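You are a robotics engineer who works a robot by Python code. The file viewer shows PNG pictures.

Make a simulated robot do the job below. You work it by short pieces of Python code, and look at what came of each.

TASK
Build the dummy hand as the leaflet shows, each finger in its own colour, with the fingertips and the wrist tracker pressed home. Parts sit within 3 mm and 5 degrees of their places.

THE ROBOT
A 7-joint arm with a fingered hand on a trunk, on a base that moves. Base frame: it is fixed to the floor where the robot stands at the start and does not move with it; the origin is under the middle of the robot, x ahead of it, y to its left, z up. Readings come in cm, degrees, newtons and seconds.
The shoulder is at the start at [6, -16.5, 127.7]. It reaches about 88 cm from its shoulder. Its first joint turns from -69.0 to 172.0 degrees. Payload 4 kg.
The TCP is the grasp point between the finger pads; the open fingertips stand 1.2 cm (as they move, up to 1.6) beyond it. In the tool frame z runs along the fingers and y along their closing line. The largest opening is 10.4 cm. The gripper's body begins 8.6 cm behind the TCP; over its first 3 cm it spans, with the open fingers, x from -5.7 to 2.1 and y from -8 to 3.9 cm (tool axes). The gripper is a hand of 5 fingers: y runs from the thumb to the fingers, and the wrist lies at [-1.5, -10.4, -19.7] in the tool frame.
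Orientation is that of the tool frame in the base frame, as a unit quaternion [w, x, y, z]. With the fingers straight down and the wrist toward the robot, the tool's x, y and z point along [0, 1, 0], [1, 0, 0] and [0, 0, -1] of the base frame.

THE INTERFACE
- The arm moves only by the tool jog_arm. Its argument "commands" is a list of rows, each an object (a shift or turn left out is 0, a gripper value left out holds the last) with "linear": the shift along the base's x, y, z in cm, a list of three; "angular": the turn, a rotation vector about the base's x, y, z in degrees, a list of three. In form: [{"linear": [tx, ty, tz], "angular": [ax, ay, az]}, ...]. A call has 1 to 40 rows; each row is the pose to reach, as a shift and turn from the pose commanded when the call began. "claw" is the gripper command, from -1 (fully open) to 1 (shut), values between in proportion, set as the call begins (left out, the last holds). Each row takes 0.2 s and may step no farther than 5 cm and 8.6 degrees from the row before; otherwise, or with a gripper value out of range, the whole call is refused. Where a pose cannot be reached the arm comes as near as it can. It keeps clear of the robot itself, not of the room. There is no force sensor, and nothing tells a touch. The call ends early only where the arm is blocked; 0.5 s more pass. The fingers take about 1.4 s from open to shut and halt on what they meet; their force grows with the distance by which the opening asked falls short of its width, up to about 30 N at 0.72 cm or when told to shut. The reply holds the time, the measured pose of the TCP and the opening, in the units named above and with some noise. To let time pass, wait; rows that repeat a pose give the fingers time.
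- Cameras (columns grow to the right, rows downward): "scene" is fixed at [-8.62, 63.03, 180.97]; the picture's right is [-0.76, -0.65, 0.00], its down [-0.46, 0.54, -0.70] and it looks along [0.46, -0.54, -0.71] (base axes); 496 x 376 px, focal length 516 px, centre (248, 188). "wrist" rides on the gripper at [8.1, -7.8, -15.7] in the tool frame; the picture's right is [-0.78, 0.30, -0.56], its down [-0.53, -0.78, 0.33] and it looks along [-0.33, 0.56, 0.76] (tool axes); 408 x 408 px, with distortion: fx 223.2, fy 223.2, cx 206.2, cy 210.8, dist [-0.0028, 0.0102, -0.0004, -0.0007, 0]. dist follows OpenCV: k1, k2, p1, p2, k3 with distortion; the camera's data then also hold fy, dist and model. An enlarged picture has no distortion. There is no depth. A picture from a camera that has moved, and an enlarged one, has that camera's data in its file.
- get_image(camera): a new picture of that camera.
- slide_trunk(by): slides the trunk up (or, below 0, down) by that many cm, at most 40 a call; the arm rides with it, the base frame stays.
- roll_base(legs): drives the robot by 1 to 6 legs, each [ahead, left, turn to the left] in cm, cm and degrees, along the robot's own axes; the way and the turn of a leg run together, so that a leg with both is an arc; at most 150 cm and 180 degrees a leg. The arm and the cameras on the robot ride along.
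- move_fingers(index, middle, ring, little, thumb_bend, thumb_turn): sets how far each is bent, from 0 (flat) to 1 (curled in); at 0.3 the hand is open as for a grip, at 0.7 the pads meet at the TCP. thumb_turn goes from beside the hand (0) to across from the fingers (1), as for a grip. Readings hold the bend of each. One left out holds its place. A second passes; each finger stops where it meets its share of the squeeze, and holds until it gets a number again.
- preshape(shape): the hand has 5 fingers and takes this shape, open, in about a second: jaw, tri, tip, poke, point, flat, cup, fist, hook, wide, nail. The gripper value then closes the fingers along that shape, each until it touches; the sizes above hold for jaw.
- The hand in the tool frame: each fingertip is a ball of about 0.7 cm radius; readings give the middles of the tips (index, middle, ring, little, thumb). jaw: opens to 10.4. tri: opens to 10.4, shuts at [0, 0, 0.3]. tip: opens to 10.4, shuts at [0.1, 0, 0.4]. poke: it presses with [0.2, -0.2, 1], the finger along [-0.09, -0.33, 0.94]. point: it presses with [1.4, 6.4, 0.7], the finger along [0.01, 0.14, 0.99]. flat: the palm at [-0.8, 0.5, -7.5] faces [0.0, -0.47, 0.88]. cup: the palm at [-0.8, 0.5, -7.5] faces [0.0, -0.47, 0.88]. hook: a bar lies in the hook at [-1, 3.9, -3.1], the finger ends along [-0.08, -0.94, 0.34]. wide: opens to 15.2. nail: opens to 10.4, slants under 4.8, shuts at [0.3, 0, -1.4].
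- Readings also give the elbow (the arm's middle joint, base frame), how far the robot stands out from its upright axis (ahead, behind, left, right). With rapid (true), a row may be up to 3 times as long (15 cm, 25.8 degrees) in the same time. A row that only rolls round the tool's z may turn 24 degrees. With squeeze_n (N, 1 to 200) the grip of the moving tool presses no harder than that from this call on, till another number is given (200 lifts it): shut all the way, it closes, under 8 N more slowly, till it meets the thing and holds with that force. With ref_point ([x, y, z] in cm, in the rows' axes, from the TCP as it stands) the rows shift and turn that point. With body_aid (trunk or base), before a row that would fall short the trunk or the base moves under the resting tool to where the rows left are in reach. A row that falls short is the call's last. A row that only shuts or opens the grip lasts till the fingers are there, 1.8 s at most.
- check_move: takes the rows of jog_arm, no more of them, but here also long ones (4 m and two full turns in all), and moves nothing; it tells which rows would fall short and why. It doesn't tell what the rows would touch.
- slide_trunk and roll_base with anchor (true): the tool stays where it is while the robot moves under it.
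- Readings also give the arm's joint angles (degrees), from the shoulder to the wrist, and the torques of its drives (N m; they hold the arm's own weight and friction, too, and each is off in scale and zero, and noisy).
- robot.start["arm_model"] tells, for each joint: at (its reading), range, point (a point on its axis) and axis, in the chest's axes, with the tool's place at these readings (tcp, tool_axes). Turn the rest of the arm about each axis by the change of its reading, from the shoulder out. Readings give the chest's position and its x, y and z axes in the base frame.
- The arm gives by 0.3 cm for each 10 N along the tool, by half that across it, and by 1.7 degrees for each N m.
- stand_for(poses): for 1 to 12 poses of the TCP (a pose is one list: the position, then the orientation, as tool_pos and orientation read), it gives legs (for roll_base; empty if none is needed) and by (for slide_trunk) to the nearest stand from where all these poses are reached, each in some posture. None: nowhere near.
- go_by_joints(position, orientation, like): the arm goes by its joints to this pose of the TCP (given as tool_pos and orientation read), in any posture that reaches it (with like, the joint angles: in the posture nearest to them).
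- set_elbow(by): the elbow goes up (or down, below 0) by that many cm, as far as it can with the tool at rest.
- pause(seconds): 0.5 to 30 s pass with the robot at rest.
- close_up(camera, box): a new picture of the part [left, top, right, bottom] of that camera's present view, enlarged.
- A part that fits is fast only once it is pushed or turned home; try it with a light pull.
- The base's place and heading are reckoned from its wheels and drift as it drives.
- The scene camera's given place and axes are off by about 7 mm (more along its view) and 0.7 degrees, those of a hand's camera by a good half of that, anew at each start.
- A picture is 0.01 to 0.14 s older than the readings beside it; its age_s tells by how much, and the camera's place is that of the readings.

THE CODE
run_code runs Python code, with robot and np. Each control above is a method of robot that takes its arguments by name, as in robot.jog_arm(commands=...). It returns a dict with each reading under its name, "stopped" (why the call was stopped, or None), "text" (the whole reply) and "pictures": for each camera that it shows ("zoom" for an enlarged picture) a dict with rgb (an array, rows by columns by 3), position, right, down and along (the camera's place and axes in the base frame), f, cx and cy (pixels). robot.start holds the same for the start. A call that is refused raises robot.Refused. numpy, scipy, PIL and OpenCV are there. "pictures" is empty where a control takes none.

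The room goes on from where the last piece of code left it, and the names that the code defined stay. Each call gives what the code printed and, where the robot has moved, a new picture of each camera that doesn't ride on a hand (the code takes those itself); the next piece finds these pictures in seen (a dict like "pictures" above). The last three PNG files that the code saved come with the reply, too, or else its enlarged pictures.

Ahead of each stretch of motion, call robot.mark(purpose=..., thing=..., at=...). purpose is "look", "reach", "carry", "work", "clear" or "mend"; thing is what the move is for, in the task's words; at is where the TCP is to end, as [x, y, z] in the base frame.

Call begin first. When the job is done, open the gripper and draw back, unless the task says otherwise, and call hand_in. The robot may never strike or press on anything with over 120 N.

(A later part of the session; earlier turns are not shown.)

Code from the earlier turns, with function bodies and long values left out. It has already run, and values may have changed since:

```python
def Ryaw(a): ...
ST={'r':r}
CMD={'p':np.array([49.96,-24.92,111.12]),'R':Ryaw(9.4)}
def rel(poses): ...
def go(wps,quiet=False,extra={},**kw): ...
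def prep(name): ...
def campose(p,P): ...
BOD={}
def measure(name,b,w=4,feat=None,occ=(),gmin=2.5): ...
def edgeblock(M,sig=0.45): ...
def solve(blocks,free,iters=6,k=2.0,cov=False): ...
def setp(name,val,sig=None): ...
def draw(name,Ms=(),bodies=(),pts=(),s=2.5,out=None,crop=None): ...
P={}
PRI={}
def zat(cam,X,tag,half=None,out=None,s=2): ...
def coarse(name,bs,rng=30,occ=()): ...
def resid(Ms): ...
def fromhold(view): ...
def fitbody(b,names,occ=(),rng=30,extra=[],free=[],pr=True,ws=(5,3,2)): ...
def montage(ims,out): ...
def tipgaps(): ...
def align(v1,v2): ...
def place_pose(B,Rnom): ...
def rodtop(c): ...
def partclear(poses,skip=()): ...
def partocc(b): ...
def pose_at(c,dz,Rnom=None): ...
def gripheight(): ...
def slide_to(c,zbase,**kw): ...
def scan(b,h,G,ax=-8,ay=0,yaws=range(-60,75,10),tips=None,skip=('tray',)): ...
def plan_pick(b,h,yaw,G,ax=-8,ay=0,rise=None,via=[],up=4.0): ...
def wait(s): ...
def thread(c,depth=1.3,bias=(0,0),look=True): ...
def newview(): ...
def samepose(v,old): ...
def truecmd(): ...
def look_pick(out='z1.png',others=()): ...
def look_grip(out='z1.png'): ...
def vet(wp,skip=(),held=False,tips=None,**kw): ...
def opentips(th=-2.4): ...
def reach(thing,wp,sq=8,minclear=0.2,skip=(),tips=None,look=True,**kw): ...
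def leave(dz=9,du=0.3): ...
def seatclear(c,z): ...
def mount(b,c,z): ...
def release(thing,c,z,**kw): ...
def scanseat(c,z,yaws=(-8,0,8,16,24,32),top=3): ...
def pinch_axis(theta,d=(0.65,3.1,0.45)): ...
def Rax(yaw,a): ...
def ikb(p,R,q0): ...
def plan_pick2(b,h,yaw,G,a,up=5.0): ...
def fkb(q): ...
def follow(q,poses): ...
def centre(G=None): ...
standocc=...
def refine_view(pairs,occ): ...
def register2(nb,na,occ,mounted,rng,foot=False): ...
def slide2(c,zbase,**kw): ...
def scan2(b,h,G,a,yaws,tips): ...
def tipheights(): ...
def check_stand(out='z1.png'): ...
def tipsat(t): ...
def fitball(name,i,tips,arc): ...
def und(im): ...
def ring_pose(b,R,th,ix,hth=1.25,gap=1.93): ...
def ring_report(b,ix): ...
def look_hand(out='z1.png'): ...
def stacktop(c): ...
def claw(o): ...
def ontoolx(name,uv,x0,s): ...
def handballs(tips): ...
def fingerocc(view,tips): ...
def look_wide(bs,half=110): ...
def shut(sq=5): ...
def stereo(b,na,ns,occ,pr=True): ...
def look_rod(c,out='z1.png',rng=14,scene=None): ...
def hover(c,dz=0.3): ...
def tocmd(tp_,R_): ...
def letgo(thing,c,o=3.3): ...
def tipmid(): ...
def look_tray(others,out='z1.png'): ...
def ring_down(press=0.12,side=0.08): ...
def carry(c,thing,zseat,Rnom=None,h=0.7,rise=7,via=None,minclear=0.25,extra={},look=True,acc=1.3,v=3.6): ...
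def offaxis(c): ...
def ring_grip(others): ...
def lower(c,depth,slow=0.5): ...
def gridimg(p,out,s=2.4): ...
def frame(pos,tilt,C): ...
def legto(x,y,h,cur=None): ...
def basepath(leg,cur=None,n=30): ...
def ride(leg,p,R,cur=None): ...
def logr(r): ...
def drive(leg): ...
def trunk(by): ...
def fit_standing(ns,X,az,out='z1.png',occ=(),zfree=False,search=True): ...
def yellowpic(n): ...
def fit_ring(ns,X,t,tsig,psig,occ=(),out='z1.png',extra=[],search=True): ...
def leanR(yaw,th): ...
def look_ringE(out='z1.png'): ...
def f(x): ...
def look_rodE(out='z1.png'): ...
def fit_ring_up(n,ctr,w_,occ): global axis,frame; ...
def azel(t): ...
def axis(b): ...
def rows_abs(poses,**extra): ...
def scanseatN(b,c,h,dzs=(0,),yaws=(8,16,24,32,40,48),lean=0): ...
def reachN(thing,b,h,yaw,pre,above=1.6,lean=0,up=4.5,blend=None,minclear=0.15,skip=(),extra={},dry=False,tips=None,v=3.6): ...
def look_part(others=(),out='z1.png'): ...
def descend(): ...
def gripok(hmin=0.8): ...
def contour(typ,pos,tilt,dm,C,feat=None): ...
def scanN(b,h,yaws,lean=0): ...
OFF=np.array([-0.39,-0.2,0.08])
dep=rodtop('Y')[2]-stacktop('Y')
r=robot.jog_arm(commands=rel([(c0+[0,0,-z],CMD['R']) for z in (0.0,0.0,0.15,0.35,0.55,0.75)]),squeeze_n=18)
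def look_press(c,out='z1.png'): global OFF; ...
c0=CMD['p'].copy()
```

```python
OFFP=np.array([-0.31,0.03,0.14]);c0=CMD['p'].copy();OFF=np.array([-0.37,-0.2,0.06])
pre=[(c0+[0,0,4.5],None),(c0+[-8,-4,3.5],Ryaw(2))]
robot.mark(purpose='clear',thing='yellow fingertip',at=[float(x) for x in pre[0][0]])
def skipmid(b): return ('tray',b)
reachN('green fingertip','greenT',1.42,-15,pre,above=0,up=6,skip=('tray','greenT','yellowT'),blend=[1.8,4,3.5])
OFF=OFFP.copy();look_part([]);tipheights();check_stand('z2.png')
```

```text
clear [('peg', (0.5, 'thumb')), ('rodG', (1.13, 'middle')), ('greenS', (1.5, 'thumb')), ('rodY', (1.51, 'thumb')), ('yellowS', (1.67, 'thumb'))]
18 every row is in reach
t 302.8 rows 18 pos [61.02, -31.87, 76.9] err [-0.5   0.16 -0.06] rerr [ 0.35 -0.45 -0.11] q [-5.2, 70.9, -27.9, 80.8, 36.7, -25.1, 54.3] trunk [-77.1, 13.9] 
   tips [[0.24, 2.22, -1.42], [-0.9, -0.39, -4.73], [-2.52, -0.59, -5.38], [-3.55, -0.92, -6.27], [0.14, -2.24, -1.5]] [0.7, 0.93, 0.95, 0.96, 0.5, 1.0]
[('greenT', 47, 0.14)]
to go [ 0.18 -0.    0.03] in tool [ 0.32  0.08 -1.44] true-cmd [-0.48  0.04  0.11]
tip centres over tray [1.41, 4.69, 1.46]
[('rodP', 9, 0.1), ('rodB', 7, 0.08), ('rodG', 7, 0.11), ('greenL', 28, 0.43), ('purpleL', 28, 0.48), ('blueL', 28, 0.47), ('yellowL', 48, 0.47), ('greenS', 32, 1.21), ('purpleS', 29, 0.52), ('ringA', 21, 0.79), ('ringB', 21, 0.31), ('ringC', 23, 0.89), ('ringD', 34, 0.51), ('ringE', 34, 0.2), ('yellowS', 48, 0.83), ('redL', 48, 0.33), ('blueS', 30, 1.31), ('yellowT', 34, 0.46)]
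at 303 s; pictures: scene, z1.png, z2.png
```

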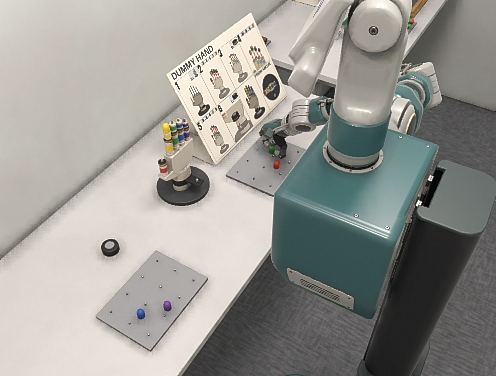

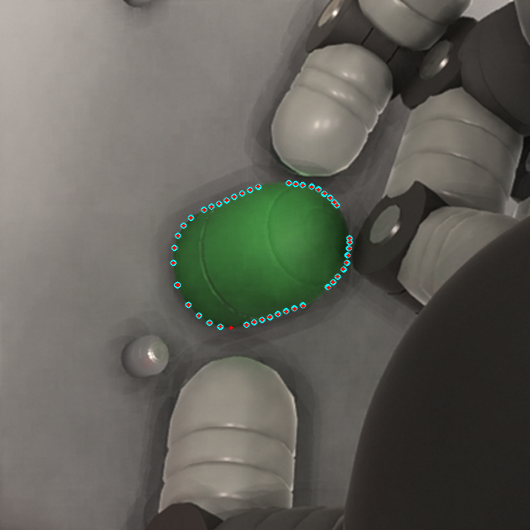

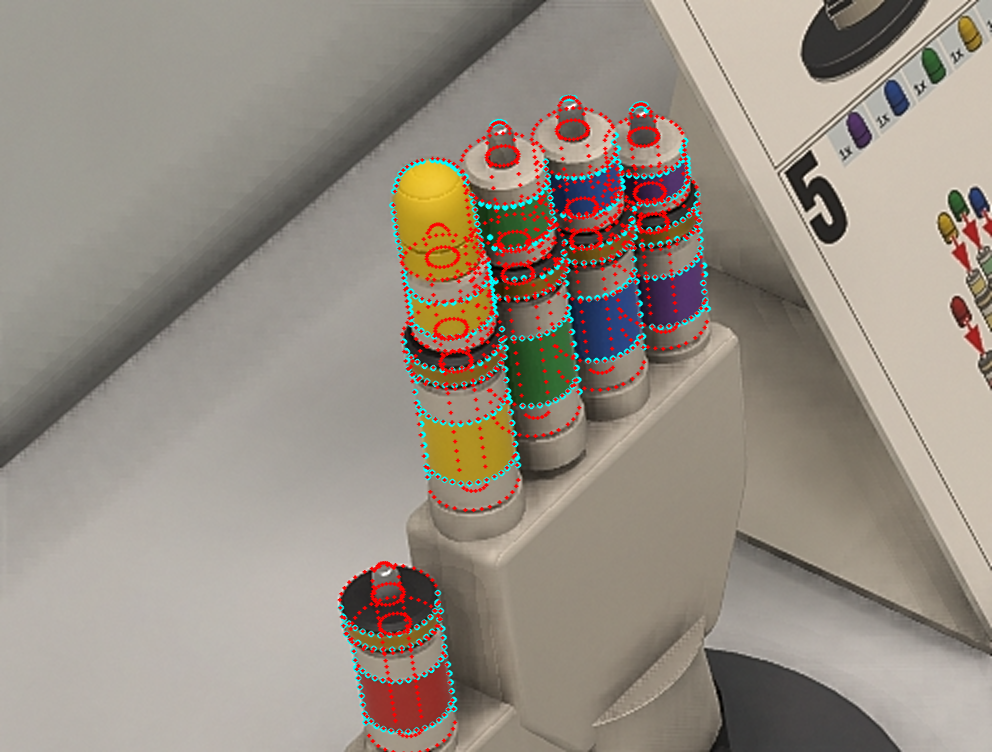

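```python
def fix_parts():
    n=zat('scene',rodtop('G')+[0,1,-5.5],'st',half=33);mounted=[m for m in BOD if BOD[m].get('on')]
    C=campose(prep(n),P)[1]
    for m in mounted: setp(m+'.p',[*P['rod'+BOD[m]['on']+'.p'][:2],PRI[m+'.p'][0][2]],[0.06,0.06,0.003])
    for w in (3,2):
        Ms=[measure(n,m,w=w,feat=('sil','b0','b1') if BOD[m]['typ']!='tip' else ('sil','top'),occ=[o for m2 in mounted if BOD[m2]['on']!=BOD[m]['on'] for o in partocc(m2)]) for m in mounted]
        solve([edgeblock(M) for M in Ms],[m+'.p' for m in mounted],iters=3)
    print([(m,(P[m+'.p'][:2]-P['rod'+BOD[m]['on']+'.p'][:2]).round(2).tolist(),r_[3]) for m,r_ in zip(mounted,resid(Ms))])
    for m in mounted: setp(m+'.p',P[m+'.p'].copy(),[0.02,0.02,0.01])
fix_parts()
d=ST['pick']['d']*[0.9,0.9,0];go([(CMD['p']+d,None)],v=1,acc=1);look_part([],out=None)
shut(6);look_grip('z1.png');gripok()
```

```text
[('greenL', [-0.04, 0.01], 0.1), ('purpleL', [-0.03, 0.0], 0.07), ('blueL', [0.01, -0.04], 0.15), ('yellowL', [-0.06, 0.04], 0.19), ('greenS', [-0.09, 0.07], 0.1), ('purpleS', [-0.04, -0.0], 0.24), ('ringA', [-0.06, -0.03], 0.1), ('ringB', [0.02, 0.0], 0.14), ('ringC', [-0.07, 0.03], 0.14), ('ringD', [-0.03, 0.02], 0.14), ('ringE', [0.02, -0.01], 0.2), ('yellowS', [-0.06, -0.03], 0.26), ('redL', [-0.03, -0.04], 0.16), ('blueS', [-0.1, 0.03], 0.18), ('yellowT', [-0.03, 0.05], 0.19)]
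t 303.3 rows 1 pos [61.39, -31.98, 77.02] err [-0.3   0.05  0.06] rerr [ 0.28 -0.36 -0.11] q [-4.5, 70.7, -28.3, 80.3, 37.2, -25.3, 53.5] trunk [-77.1, 13.9] 
   tips [[0.24, 2.22, -1.42], [-0.9, -0.39, -4.73], [-2.52, -0.59, -5.38], [-3.55, -0.92, -6.27], [0.14, -2.24, -1.5]] [0.7, 0.93, 0.95, 0.96, 0.5, 1.0]
[('greenT', 42, 0.11)]
to go [-0.06  0.05  0.02] in tool [ 0.3  -0.17 -1.44] true-cmd [-0.4  -0.01  0.12]
t 304.6 open 1.19 [[0.32, 1.23, -1.25], [-0.77, -0.46, -5.02], [-2.48, -0.66, -5.78], [-3.58, -0.89, -6.34], [0.26, -1.54, -1.5]] None
greenT [ 61.21 -31.66  77.09] tilt [ 0.93 -0.5 ] sd [0.02 0.03 0.08] [0.46 0.81] [('w106_a', 'greenT', 36, 0.14)]
moved [ 0.02  0.05 -0.01]
in tool: base [ 0.35 -0.17 -0.01] axis [0.003, 0.023, -1.0]
  finger 0 height 1.28 radial 1.37  finger 1 height 5.0 radial 1.21  finger 4 height 1.46 radial 1.41
at 305 s; pictures: scene, z1.png
```

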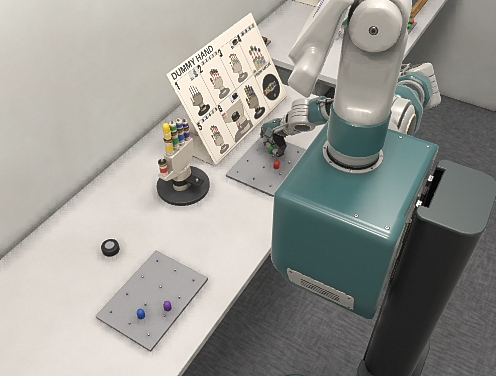

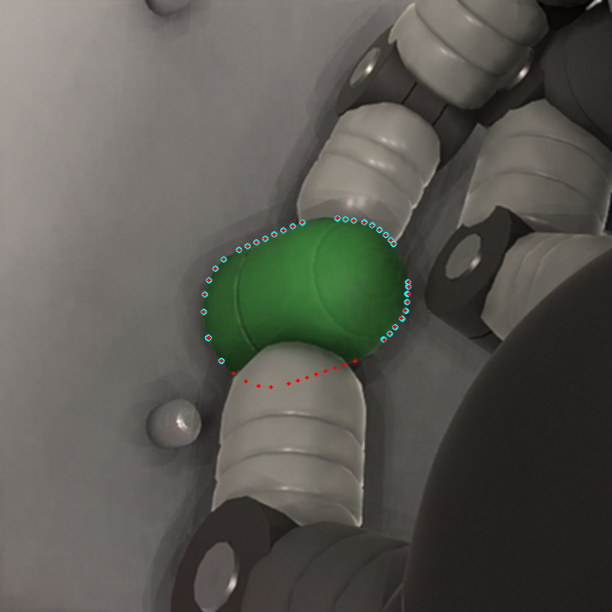

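```python
OFF=np.array([-0.39,-0.18,0.03])
b,p,ax=ST['hold'];ST['hold']=(b,p+[0,0,0.08],ax)
tp,Rp=place_pose(rodtop('G')+[0,0,0.6],Ryaw(8))
carry('G','green fingertip',stacktop('G'),Rnom=Ryaw(8),h=0.6,rise=6,acc=1.0,via=[(tp-OFF+[-6,-3,1.8],Rp)])
```

```text
tool tilt [-1.34  0.19  0.  ]
clear [('peg', (0.62, 'thumb')), ('rodG', (1.55, 'index')), ('yellowT', (1.74, 'index')), ('greenS', (2.13, 'index')), ('redT', (2.18, 'thumb'))]
part clear [('rodG', 0.25), ('yellowT', 0.8), ('peg', 0.96)]
18 every row is in reach
at seat:clear [('rodG', (0.53, 'index')), ('greenS', (0.78, 'index')), ('yellowT', (1.24, 'thumb')), ('rodB', (2.12, 'thumb')), ('blueS', (2.18, 'thumb'))]
t 308.7 rows 18 pos [72.14, -4.08, 101.48] err [-0.39  0.06  0.07] rerr [ 0.37 -0.11 -0.04] q [38.2, 53.8, -31.2, 104.1, 44.5, -74.9, 32.9] trunk [-77.1, 13.9] 
   tips [[0.32, 1.23, -1.25], [-0.81, -0.27, -5.75], [-2.49, -0.47, -6.53], [-3.7, -0.65, -7.0], [0.24, -1.47, -1.52]] [0.74, 1.0, 1.0, 1.0, 0.5, 1.0]
v_w107 sd [0.03 0.02 0.03] n 27 worst [('w107_f', 'foot', 27, 0.18)]
wrist only [-0.01  0.02  0.69] [('w107_a', 'greenT', 36, 0.07)]
stereo: shift [-0.04  0.03  0.07] gap 0.012 angle 16 [('s107_a', 'greenT', 37, 0.1)]
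scene rods [] used
in tool: base [ 0.35 -0.14  0.01] axis [0.007, 0.04, -0.999]
  finger 0 height 1.32 radial 1.32  finger 1 height 5.75 radial 1.25  finger 4 height 1.48 radial 1.39
true-cmd [-0.45 -0.14  0.1 ]  BASE-RODTOP [-0.03  0.04  0.73] tilt [ 0.61 -0.05]
at 309 s; pictures: scene, z1.png
```

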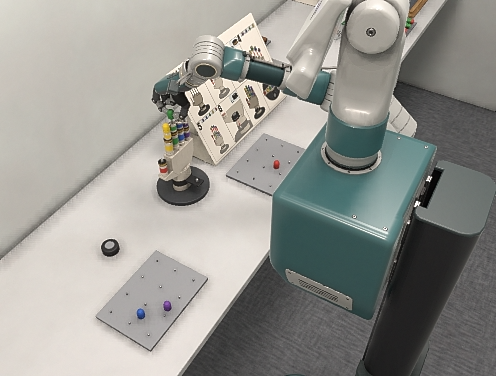

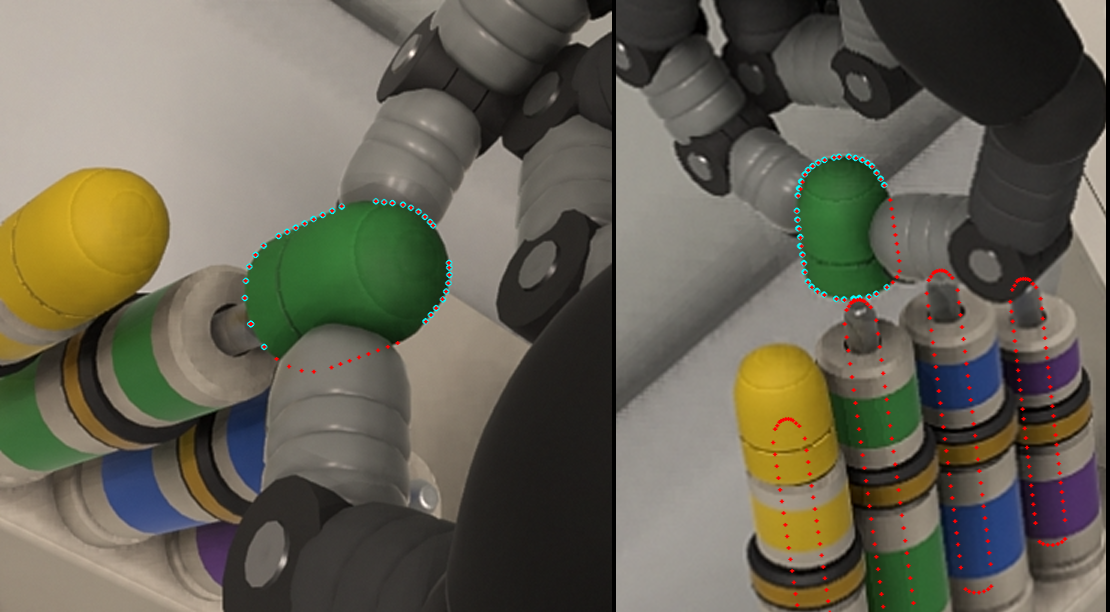

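```python
def seat_tip(c,thing,extra=1.0,pull=0.2):
    b=ST['hold'][0];dep=rodtop(c)[2]-stacktop(c)
    lower(c,0.4);seat=CMD['p']-[0,0,dep-0.4];look_press(c,'z2.png')
    d=rodtop(c)[2]-P[b+'.p'][2];print('depth',d,'off',offaxis(c))
    assert d>0.17 and offaxis(c)<0.15
    robot.mark(purpose='work',thing=thing,at=[float(x) for x in seat+OFF]);c0=CMD['p'].copy();D=dep-0.4+extra
    rows_abs([(c0-[0,0,z],CMD['R']) for z in (0.1,0.25*D,0.5*D,0.75*D,D,D)],squeeze_n=18)
    print('pressed: err z',ST['r']['tool_pos'][2]-CMD['p'][2],ST['r']['joint torques']);look_press(c,None)
    assert P[b+'.p'][2]-stacktop(c)<0.15
    rows_abs([(seat+[0,0,z],CMD['R']) for z in (-0.6*extra,-0.2*extra,pull*0.4,pull)])
    print('pulled: err z',ST['r']['tool_pos'][2]-CMD['p'][2],ST['r']['joint torques']);look_press(c,'z1.png')
print(ST['r']['joint torques'])
seat_tip('G','green fingertip')
```

```text
[11.85, 8.19, 5.99, 3.63, -0.33, 0.49, -0.03]
t 310.2 open 1.06 [0.32, 1.23, -1.25] [0.24, -1.47, -1.52]
v_w108 sd [0.03 0.02 0.03] n 27 worst [('w108_f', 'foot', 27, 0.15)]
wrist only [-0.01  0.01 -0.28] [('w108_a', 'greenT', 36, 0.07)]
stereo: shift [-0.07  0.06  0.12] gap 0.006 angle 15 [('s108_a', 'greenT', 37, 0.14)]
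scene rods [] used
in tool: base [ 0.37 -0.15 -0.05] axis [-0.003, 0.037, -0.999]
  finger 0 height 1.25 radial 1.34  finger 1 height 5.69 radial 1.21  finger 4 height 1.42 radial 1.37
true-cmd [-0.36 -0.19  0.2 ]  BASE-RODTOP [-0.05  0.04 -0.22] tilt [-0.46 -0.29]
GAP over the seat 0.59 torques [10.26, 8.17, 4.72, 2.72, -0.08, 0.22, -0.14]
depth 0.21702763352607235 off 0.06573453346768596
t 311.5 open 1.07 pos [72.31, -3.98, 99.7] [0.32, 1.23, -1.25] [-0.81, -0.29, -5.96] [0.24, -1.31, -1.48]
pressed: err z 0.7915332150383563 [4.76, 5.71, 0.91, 0.93, 0.48, -0.59, -0.27]
v_w109 sd [0.03 0.02 0.03] n 27 worst [('w109_f', 'foot', 27, 0.09)]
wrist only [-0.13  0.07 -0.8 ] [('w109_a', 'greenT', 35, 0.14)]
stereo: shift [ 0.04 -0.02 -0.06] gap 0.010 angle 14 [('s109_a', 'greenT', 37, 0.39)]
scene rods [] used
in tool: base [ 0.42 -0.24 -0.13] axis [-0.013, 0.095, -0.995]
  finger 0 height 1.26 radial 1.36  finger 1 height 5.82 radial 1.3  finger 4 height 1.25 radial 1.21
true-cmd [-0.33 -0.21  0.92]  BASE-RODTOP [-0.11  0.06 -0.83] tilt [ 2.53 -0.6 ]
GAP over the seat -0.02 torques [4.76, 5.71, 0.91, 0.93, 0.48, -0.59, -0.27]
t 312.4 open 0.95 pos [72.12, -3.97, 99.82] [0.32, 1.23, -1.25] [-0.81, -0.29, -5.96] [0.24, -1.31, -1.48]
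pulled: err z -0.28846678496165623 [13.21, 8.19, 6.34, 5.23, 0.32, 0.39, -0.02]
v_w110 sd [0.03 0.02 0.03] n 26 worst [('w110_f', 'foot', 26, 0.13)]
wrist only [-0.13  0.07 -0.8 ] [('w110_a', 'greenT', 35, 0.2)]
stereo: shift [ 0.03 -0.02 -0.05] gap 0.005 angle 15 [('s110_a', 'greenT', 37, 0.38)]
scene rods [] used
in tool: base [ 0.41 -0.24 -0.02] axis [-0.012, 0.085, -0.996]
  finger 0 height 1.35 radial 1.36  finger 1 height 5.93 radial 1.27  finger 4 height 1.37 radial 1.2
true-cmd [-0.33 -0.2  -0.18]  BASE-RODTOP [-0.11  0.05 -0.83] tilt [ 2.58 -0.37]
GAP over the seat -0.02 torques [13.21, 8.19, 6.34, 5.23, 0.32, 0.39, -0.02]
at 312 s; pictures: scene, z2.png, z1.png
```

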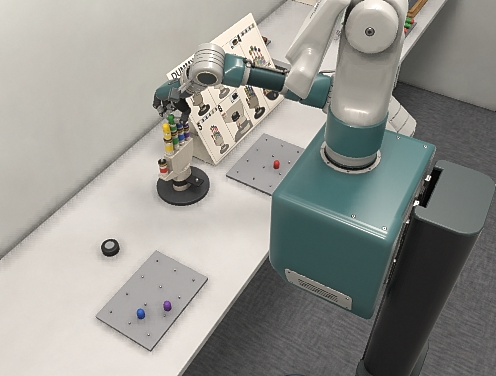

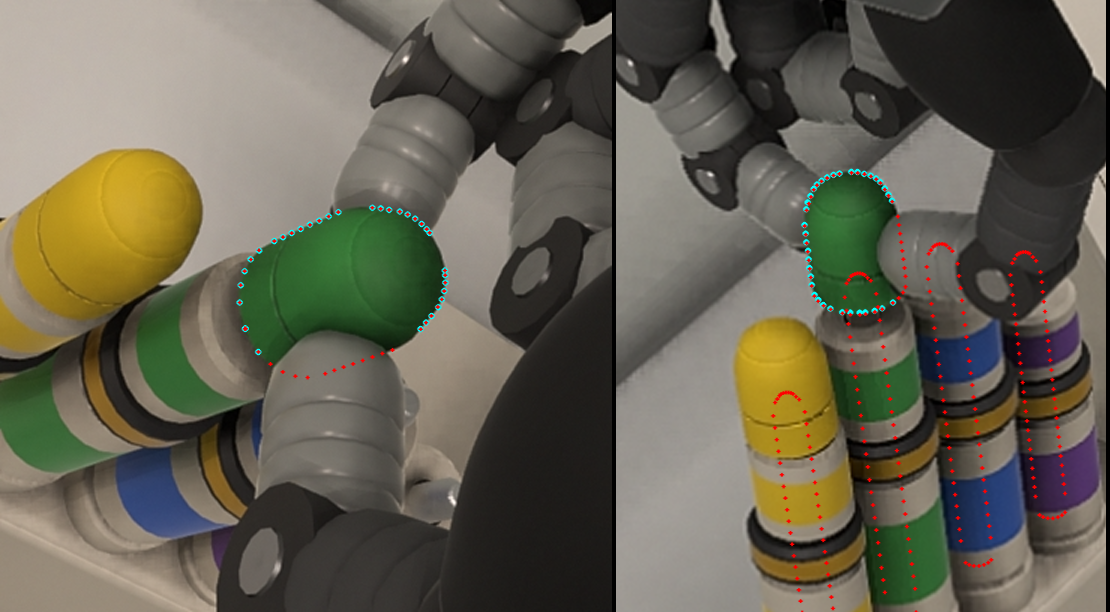

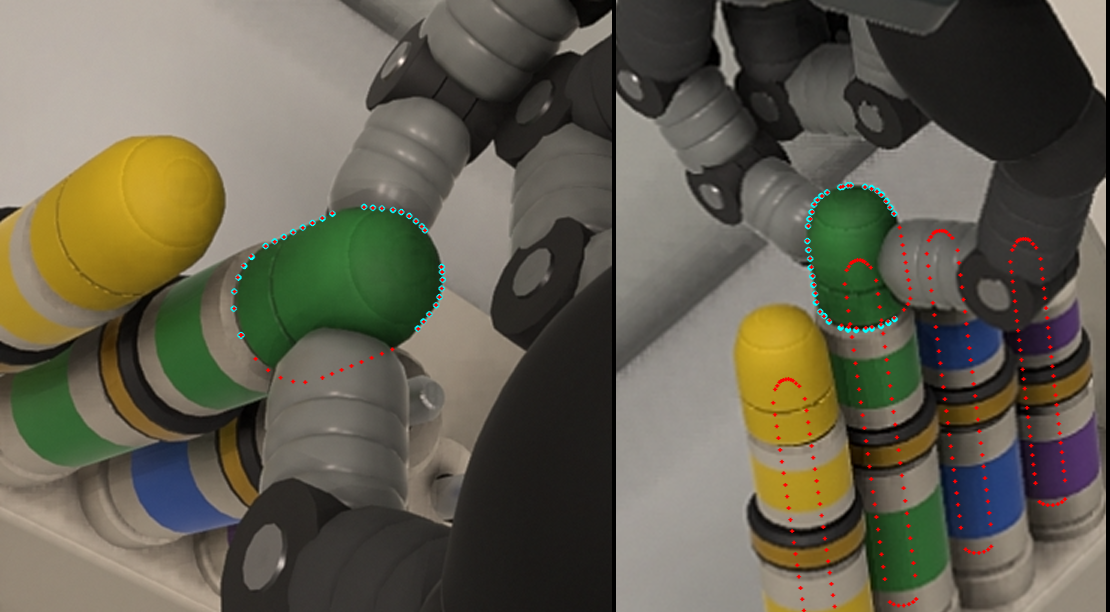

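```python
letgo('green fingertip','G',o=3.0);ST['ztop']=102.6
def regview(rng=10):
    v=newview();vn='v_'+v;occ=fingerocc(v,ST['r']['fingertips']);mounted=[m for m in BOD if BOD[m].get('on') and BOD[m]['typ']!='tip']
    allm=[m for m in BOD if BOD[m].get('on')];mo=[o for m in allm for o in partocc(m)]
    nf=zat('wrist',P['foot.p']+[0,0,9],'f',half=100);na=zat('wrist',rodtop('G')+[0,0,-3],'a',half=55)
    d=coarse(nf,mounted+['foot'],rng,occ,sig=0.12);P[vn]=P[vn]-np.r_[d,0,0,0]
    for w in (4,2.5,2):
        Ms=[measure(nf,'foot',w=w,occ=occ+mo+standocc)]+[measure(n,m,w=w,feat=('sil','b0','b1'),occ=occ+[o for m2 in allm if BOD[m2]['on']!=BOD[m]['on'] for o in partocc(m2)]) for n in (nf,na) for m in mounted]
        Ms=[M for M in Ms if (M['wt']>0).sum()>6];sd=solve([edgeblock(M,0.35 if M['b']=='foot' else 1.0) for M in Ms],[vn],iters=3)
    return v,na,occ
def meas_tip(bs,out='z1.png',wrist=True):
    views=[]
    if wrist:
        v,na,occ=regview();views=[na]
    else: occ=[]
    ns=zat('scene',rodtop('G')+[0,0,-1.5],'st',half=31);views.append(ns);allM=[]
    for b in bs:
        c=BOD[b]['on'];keep=(P[b+'.p'].copy(),PRI[b+'.p']);z0=PRI[b+'.p'][0][2]
        setp(b+'.p',np.r_[P['rod'+c+'.p'][:2],z0],[0.15,0.15,0.3]);setp(b+'.t',[0,0],6)
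        o2=occ+[o for m2 in BOD if BOD[m2].get('on') and BOD[m2]['on']!=c for o in partocc(m2)]
        for w in (4,2.5,2):
            Ms=[measure(n,b,w=w,occ=o2) for n in views];sd=solve([edgeblock(M) for M in Ms],[b+'.p',b+'.t'],iters=3)
        print(b,'offset',P[b+'.p']-np.r_[P['rod'+c+'.p'][:2],z0],'tilt',P[b+'.t'],'sd',sd[b+'.p'],sd[b+'.t'],[x[2:] for x in resid(Ms)]);allM+=Ms
        if out: ims=[draw(n,[M for M in allM if M['name']==n],s=1.5) for n in views]
        PRI[b+'.p']=(np.r_[P[b+'.p'][:2],z0],np.array([0.03,0.03,0.02]))
    if out: montage(ims,out)
OFF=np.array([-0.36,-0.19,0.08])
meas_tip(['yellowT','greenT'])
```

```text
t 313.9 open 3.12 [[0.11, 2.15, -1.38], [-0.84, -0.41, -4.82], [-2.47, -0.58, -5.69], [-3.69, -0.76, -6.42], [0.2, -2.31, -1.5]]
yellowT offset [-0.04  0.01  0.01] tilt [0.42 1.62] sd [0.01 0.   0.01] [0.23 0.19] [(47, 0.12), (48, 0.15)]
greenT offset [-0.09  0.05 -0.04] tilt [ 1.66 -0.41] sd [0.01 0.01 0.02] [0.35 0.29] [(45, 0.16), (39, 0.37)]
at 314 s; pictures: scene, z1.png
```

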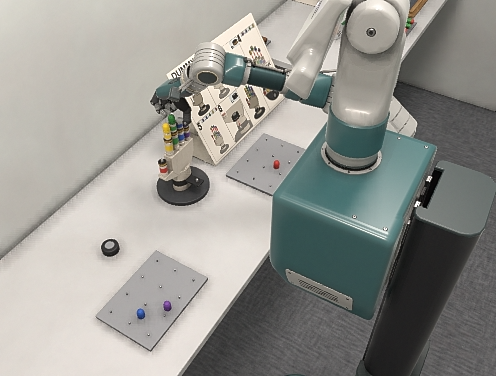

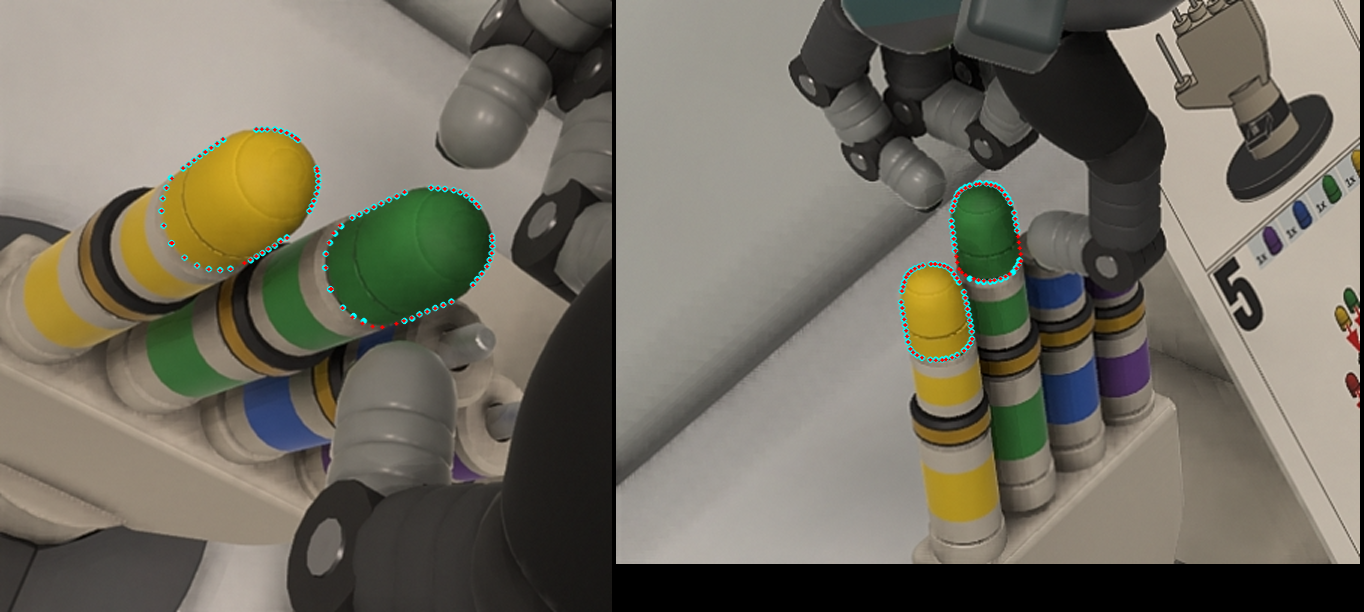

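```python
scanN('blueT',1.42,range(-20,55,10))
scanseatN('blueT','B',1.42,dzs=(-0.15,),yaws=(0,8,16))
```

```text
-20 [('peg', (0.8, 'thumb')), ('purpleT', (1.64, 'little')), ('tracker', (14.29, 'index'))]
-10 [('peg', (1.13, 'thumb')), ('purpleT', (1.8, 'little')), ('tracker', (14.43, 'index'))]
0 [('peg', (1.67, 'thumb')), ('purpleT', (2.14, 'little')), ('tracker', (14.75, 'index'))]
10 [('peg', (1.71, 'thumb')), ('purpleT', (2.56, 'thumb')), ('tracker', (15.24, 'index'))]
20 [('peg', (1.16, 'thumb')), ('purpleT', (1.77, 'thumb')), ('tracker', (15.11, 'little'))]
30 [('peg', (0.81, 'thumb')), ('purpleT', (1.01, 'thumb')), ('tracker', (14.84, 'little'))]
40 [('purpleT', (0.32, 'thumb')), ('peg', (0.74, 'thumb')), ('tracker', (14.7, 'palm'))]
50 [('purpleT', (-0.17, 'thumb')), ('peg', (0.77, 'index')), ('tracker', (14.75, 'palm'))]
-0.15 0 [('rodB', (0.44, 'thumb')), ('blueS', (0.58, 'thumb'))] open [('blueS', (1.06, 'thumb')), ('rodB', (1.25, 'thumb'))]
-0.15 8 [('rodB', (0.44, 'thumb')), ('blueS', (0.58, 'thumb'))] open [('blueS', (1.06, 'thumb')), ('rodB', (1.25, 'thumb'))]
-0.15 16 [('rodB', (0.44, 'thumb')), ('blueS', (0.59, 'thumb'))] open [('blueS', (1.07, 'thumb')), ('rodB', (1.25, 'thumb'))]
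at 314 s; pictures: none, as the robot has not moved
```

```python
OFFP=np.array([-0.24,-0.33,0.14]);c0=CMD['p'].copy()
pre=[(c0+[0,0,4.5],None),(c0+[-5,7,3.5],Ryaw(8))]
robot.mark(purpose='clear',thing='green fingertip',at=[float(x) for x in pre[0][0]])
reachN('blue fingertip','blueT',1.42,8,pre,above=0,up=6,skip=('tray','greenT','blueT'),blend=[1.8,4,3.5])
OFF=OFFP.copy();look_part([]);tipheights();fix_parts()
```

```text
clear [('rodG', (1.51, 'thumb')), ('greenS', (1.58, 'thumb')), ('yellowT', (1.79, 'thumb')), ('peg', (1.93, 'thumb')), ('purpleT', (2.43, 'little'))]
19 every row is in reach
t 318.2 rows 19 pos [49.93, 30.95, 77.11] err [-0.43  0.13  0.15] rerr [ 0.1  -0.24 -0.13] q [24.4, 10.4, -71.0, 94.4, -9.5, -81.7, 74.4] trunk [-77.1, 13.9] 
   tips [[0.11, 2.15, -1.38], [-0.79, -0.41, -4.76], [-2.53, -0.68, -5.47], [-3.62, -0.8, -6.23], [0.2, -2.31, -1.5]] [0.7, 0.93, 0.95, 0.96, 0.5, 1.0]
[('blueT', 47, 0.12)]
to go [-0.04  0.05 -0.12] in tool [ 0.33 -0.13 -1.3 ] true-cmd [-0.19 -0.38  0.26]
tip centres over tray [1.51, 4.87, 1.6]
[('greenL', [-0.05, 0.01], 0.09), ('purpleL', [-0.03, 0.0], 0.08), ('blueL', [0.01, -0.04], 0.17), ('yellowL', [-0.07, 0.04], 0.2), ('greenS', [-0.09, 0.07], 0.13), ('purpleS', [-0.04, 0.01], 0.24), ('ringA', [-0.06, -0.02], 0.08), ('ringB', [0.02, 0.01], 0.14), ('greenT', [-0.09, 0.05], 0.12), ('ringC', [-0.07, 0.03], 0.13), ('ringD', [-0.03, 0.02], 0.15), ('ringE', [0.01, -0.01], 0.18), ('yellowS', [-0.06, -0.03], 0.27), ('redL', [-0.03, -0.04], 0.16), ('blueS', [-0.11, 0.03], 0.16), ('yellowT', [-0.04, 0.01], 0.09)]
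at 318 s; pictures: scene, z1.png
```

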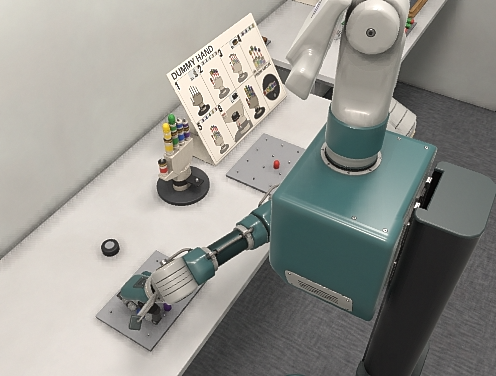

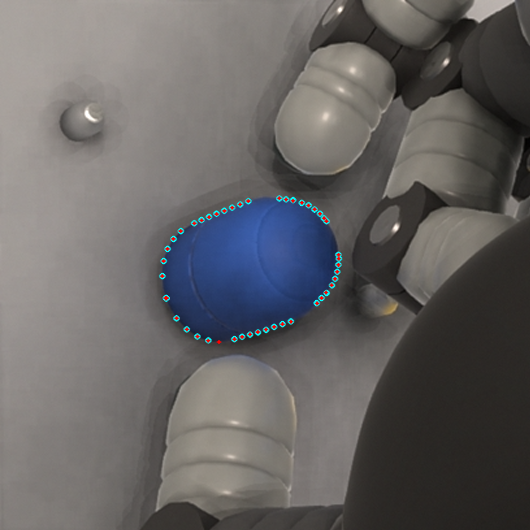

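```python
def shut_at(d,sq=6):
    c0=CMD['p'].copy();rows_abs([(c0+d,CMD['R'])]*4,claw=1,squeeze_n=sq)
    vn='v_'+ST['view'];P[vn]=P[vn]+np.r_[d,0,0,0]    # the last view stands for the new pose
shut_at(ST['pick']['d']*[0.7,0.7,1.1]);look_grip('z1.png');gripok()
```

```text
t 319.5 open 1.32 pos [49.98, 30.87, 77.03] [0.3, 1.22, -1.31] [-0.77, -0.43, -4.92] [0.26, -1.45, -1.57]
blueT [49.92 30.81 77.15] tilt [0.08 0.23] sd [0.03 0.02 0.06] [0.6  0.55] [('w113_a', 'blueT', 36, 0.08)]
moved [-0.06  0.06  0.04]
in tool: base [ 0.36 -0.17 -0.06] axis [0.005, 0.009, -1.0]
  finger 0 height 1.27 radial 1.38  finger 1 height 4.86 radial 1.19  finger 4 height 1.5 radial 1.3
at 320 s; pictures: scene, z1.png
```

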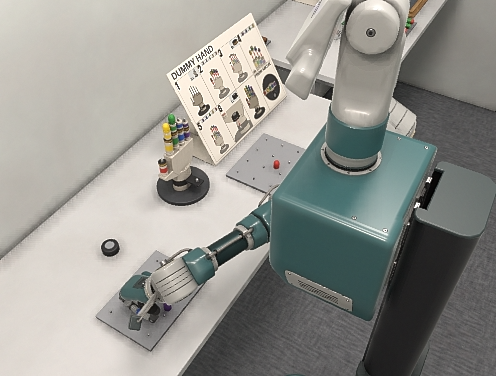

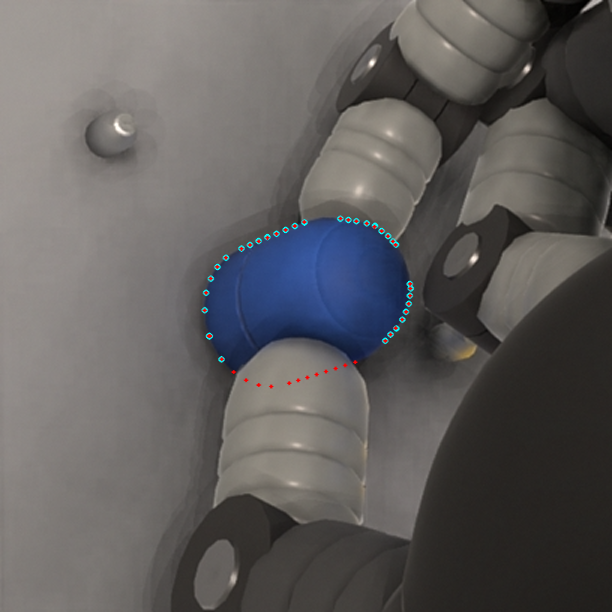

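```python
OFF=np.array([-0.41,-0.18,0.08])
b,p,ax=ST['hold'];ST['hold']=(b,p+[0,0,0.06],ax)
tp,Rp=place_pose(rodtop('B')+[0,0,0.6],Ryaw(8))
carry('B','blue fingertip',stacktop('B'),Rnom=Ryaw(8),h=0.6,rise=6,acc=1.0,via=[(tp-OFF+[-7,1.5,3.0],Rp)])
```

```text
tool tilt [-0.5   0.28  0.  ]
clear [('greenT', (1.18, 'thumb')), ('rodB', (1.53, 'index')), ('peg', (1.77, 'index')), ('rodG', (2.04, 'thumb')), ('greenS', (2.05, 'index'))]
part clear [('rodB', 0.25), ('greenT', 0.68), ('greenS', 1.01)]
22 every row is in reach
at seat:clear [('rodB', (0.48, 'thumb')), ('blueS', (0.77, 'index')), ('greenT', (1.18, 'thumb')), ('greenS', (1.28, 'thumb')), ('rodG', (1.73, 'thumb'))]
t 324.2 rows 22 pos [72.45, -6.47, 100.49] err [-0.43  0.04  0.09] rerr [ 0.34 -0.15 -0.13] q [38.0, 57.0, -32.7, 101.4, 47.8, -70.8, 31.0] trunk [-77.1, 13.9] 
   tips [[0.35, 1.17, -1.33], [-0.73, -0.33, -5.88], [-2.45, -0.4, -6.71], [-3.7, -0.63, -7.1], [0.2, -1.53, -1.48]] [0.74, 1.0, 1.0, 1.0, 0.5, 1.0]
v_w114 sd [0.03 0.02 0.02] n 25 worst [('w114_f', 'foot', 25, 0.19)]
wrist only [-0.   -0.01  0.59] [('w114_a', 'blueT', 35, 0.11)]
stereo: shift [-0.09  0.08  0.17] gap 0.012 angle 17 [('s114_a', 'blueT', 37, 0.13)]
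scene rods [(9, 0.23)] used
in tool: base [ 0.37 -0.21 -0.04] axis [0.011, 0.04, -0.999]
  finger 0 height 1.34 radial 1.33  finger 1 height 5.82 radial 1.22  finger 4 height 1.38 radial 1.38
true-cmd [-0.43 -0.14  0.14]  BASE-RODTOP [-0.07  0.04  0.7 ] tilt [1.41 0.21]
at 324 s; pictures: scene, z1.png
```

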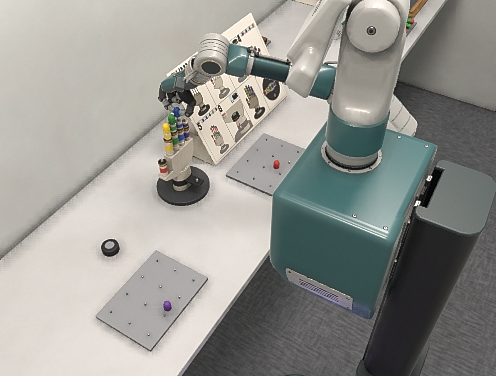

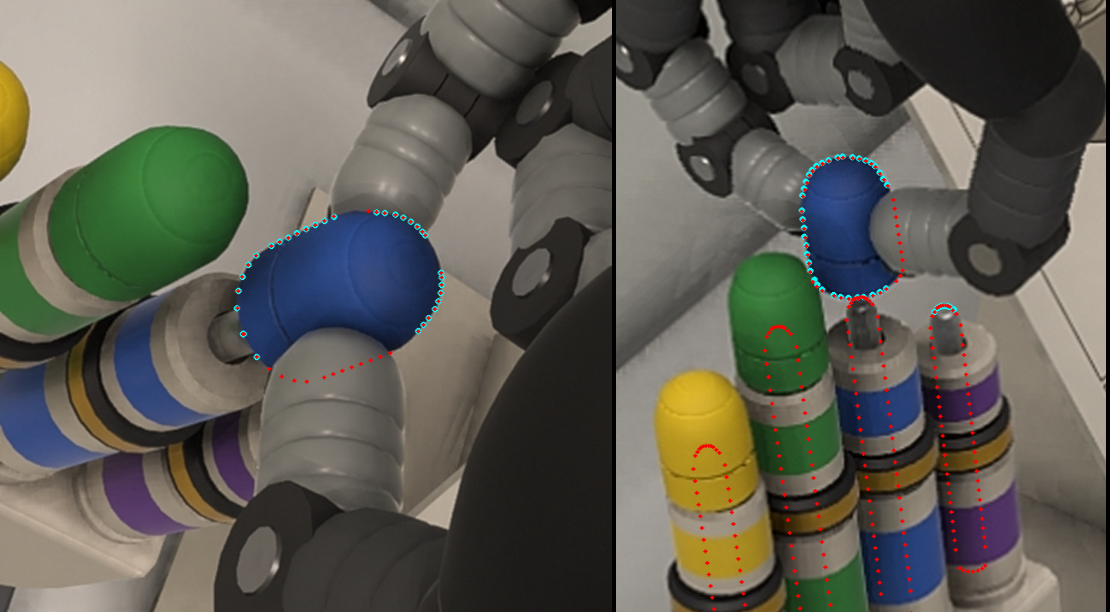

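```python
b,p,ax=ST['hold'];ST['hold']=(b,p+0.09*np.array([-0.42,0.4,0.81]),ax)
seat_tip('B','blue fingertip')
```

```text
t 325.8 open 1.14 [0.35, 1.17, -1.33] [0.2, -1.53, -1.48]
v_w115 sd [0.03 0.02 0.02] n 26 worst [('w115_f', 'foot', 26, 0.17)]
wrist only [-0.07  0.04 -0.13] [('w115_a', 'blueT', 36, 0.11)]
stereo: shift [ 0.03 -0.02 -0.04] gap 0.009 angle 15 [('s115_a', 'blueT', 36, 0.15)]
scene rods [] used
in tool: base [ 0.29 -0.13  0.  ] axis [0.018, 0.036, -0.999]
  finger 0 height 1.38 radial 1.25  finger 1 height 5.85 radial 1.2  finger 4 height 1.43 radial 1.46
true-cmd [-0.42 -0.14  0.31]  BASE-RODTOP [-0.05  0.03 -0.15] tilt [-0.6  0.6]
GAP over the seat 0.65 torques [10.05, 7.44, 4.38, 2.67, 0.0, 0.24, -0.15]
depth 0.14819596307924598 off 0.06401746728156515
Traceback (most recent call last):
  File "code186", line 2, in <module>
    seat_tip('B','blue fingertip')
    ~~~~~~~~^^^^^^^^^^^^^^^^^^^^^^
  File "code180", line 5, in seat_tip
    assert d>0.17 and offaxis(c)<0.15
           ^^^^^^^^^^^^^^^^^^^^^^^^^^
AssertionError
at 326 s; pictures: scene, z2.png
```

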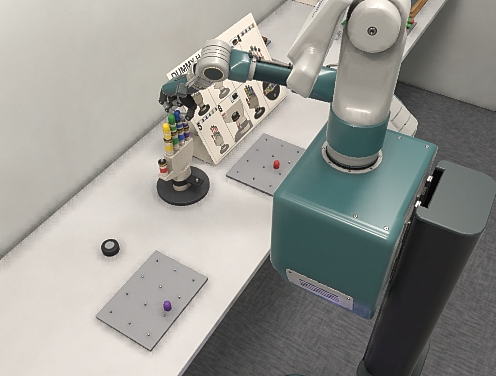

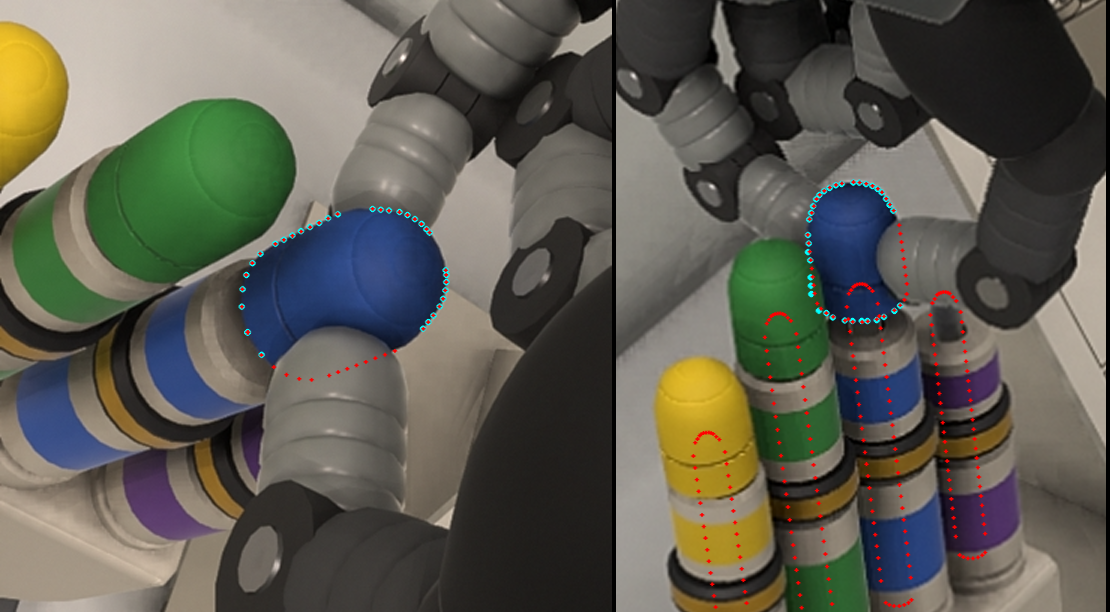

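```python
c='B';dep=rodtop(c)[2]-stacktop(c);seat=CMD['p']-[0,0,dep-0.4];c0=CMD['p'].copy()
robot.mark(purpose='work',thing='blue fingertip',at=[float(x) for x in seat+OFF])
rows_abs([(c0-[0,0,z],CMD['R']) for z in (0.1,0.25,0.45,0.6)],squeeze_n=18)
print('err z',ST['r']['tool_pos'][2]-CMD['p'][2]);look_press('B')
```

```text
t 326.9 open 1.13 pos [72.5, -6.45, 99.37] [0.29, 1.22, -1.46] [-0.73, -0.33, -5.88] [0.27, -1.51, -1.49]
err z 0.5520167705968362
v_w116 sd [0.03 0.02 0.02] n 26 worst [('w116_f', 'foot', 26, 0.17)]
wrist only [-0.05  0.03 -0.39] [('w116_a', 'blueT', 34, 0.07)]
stereo: shift [-0.02  0.02  0.04] gap 0.007 angle 15 [('s116_a', 'blueT', 34, 0.1)]
scene rods [] used
in tool: base [ 0.32 -0.15 -0.05] axis [0.009, 0.027, -1.0]
  finger 0 height 1.45 radial 1.34  finger 1 height 5.81 radial 1.16  finger 4 height 1.4 radial 1.4
true-cmd [-0.4  -0.16  0.64]  BASE-RODTOP [-0.06  0.04 -0.37] tilt [-1.14 -0.06]
GAP over the seat 0.42 torques [8.33, 6.96, 2.68, 1.57, 0.03, 0.15, -0.19]
at 327 s; pictures: scene, z1.png
```

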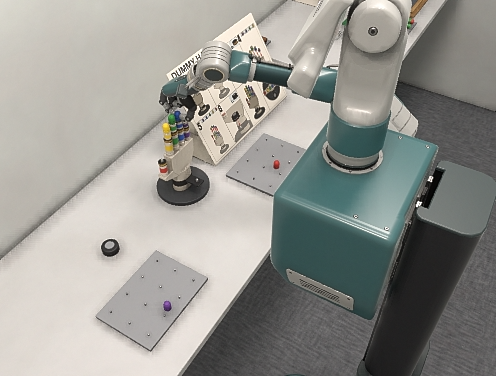

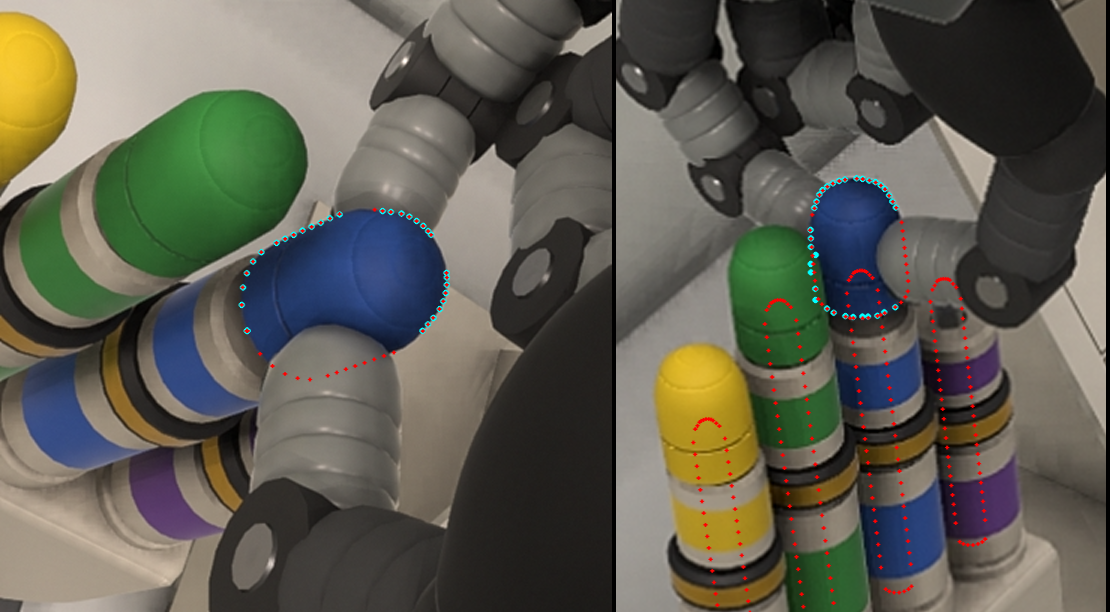

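```python
def finish_press(c,seat,zs,extra=1.05,pull=0.22,bias=(0,0,0)):
    b=ST['hold'][0]
    rows_abs([(seat+bias+[0,0,z],CMD['R']) for z in zs],squeeze_n=18)
    print('pressed: err z',ST['r']['tool_pos'][2]-CMD['p'][2],ST['r']['joint torques']);look_press(c,'z2.png')
    assert P[b+'.p'][2]-stacktop(c)<0.12
    rows_abs([(seat+[0,0,z],CMD['R']) for z in (-0.6*extra,-0.2*extra,pull*0.4,pull)])
    print('pulled: err z',ST['r']['tool_pos'][2]-CMD['p'][2],ST['r']['joint torques']);look_press(c,'z1.png')
finish_press('B',seat,(-0.5,-0.85,-1.15,-1.15),bias=np.array([0.03,0,0]))
```

```text
t 327.8 open 1.18 pos [72.62, -6.33, 98.84] [0.29, 1.22, -1.46] [-0.73, -0.33, -5.88] [0.3, -1.47, -1.56]
pressed: err z 0.9655650401730043 [3.96, 7.11, 0.68, 0.24, 0.08, -0.54, -0.22]
v_w117 sd [0.03 0.02 0.02] n 27 worst [('w117_f', 'foot', 27, 0.21)]
wrist only [-0.17  0.1  -0.68] [('w117_a', 'blueT', 35, 0.27)]
stereo: shift [ 0.12 -0.08 -0.18] gap 0.007 angle 15 [('s117_a', 'blueT', 33, 0.37)]
scene rods [] used
in tool: base [ 0.34 -0.19 -0.1 ] axis [0.008, 0.057, -0.998]
  finger 0 height 1.44 radial 1.34  finger 1 height 5.76 radial 1.21  finger 4 height 1.39 radial 1.36
true-cmd [-0.43 -0.17  1.13]  BASE-RODTOP [-0.11  0.05 -0.78] tilt [0.28 0.04]
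GAP over the seat 0.02 torques [3.96, 7.11, 0.68, 0.24, 0.08, -0.54, -0.22]
t 328.9 open 1.0 pos [72.55, -6.32, 98.94] [0.37, 1.19, -1.31] [-0.73, -0.33, -5.88] [0.28, -1.54, -1.48]
pulled: err z -0.30443495982700597 [12.15, 9.43, 6.76, 4.57, -0.12, 0.41, -0.04]
v_w118 sd [0.03 0.02 0.02] n 26 worst [('w118_f', 'foot', 26, 0.19)]
wrist only [-0.15  0.08 -0.71] [('w118_a', 'blueT', 35, 0.26)]
stereo: shift [ 0.09 -0.07 -0.15] gap 0.002 angle 15 [('s118_a', 'blueT', 31, 0.32)]
scene rods [] used
in tool: base [ 0.33 -0.19  0.02] axis [0.013, 0.047, -0.999]
  finger 0 height 1.4 radial 1.32  finger 1 height 5.88 radial 1.21  finger 4 height 1.44 radial 1.42
true-cmd [-0.4  -0.17 -0.14]  BASE-RODTOP [-0.1   0.04 -0.79] tilt [0.45 0.44]
GAP over the seat -0.00 torques [12.15, 9.43, 6.76, 4.57, -0.12, 0.41, -0.04]
at 329 s; pictures: scene, z2.png, z1.png
```

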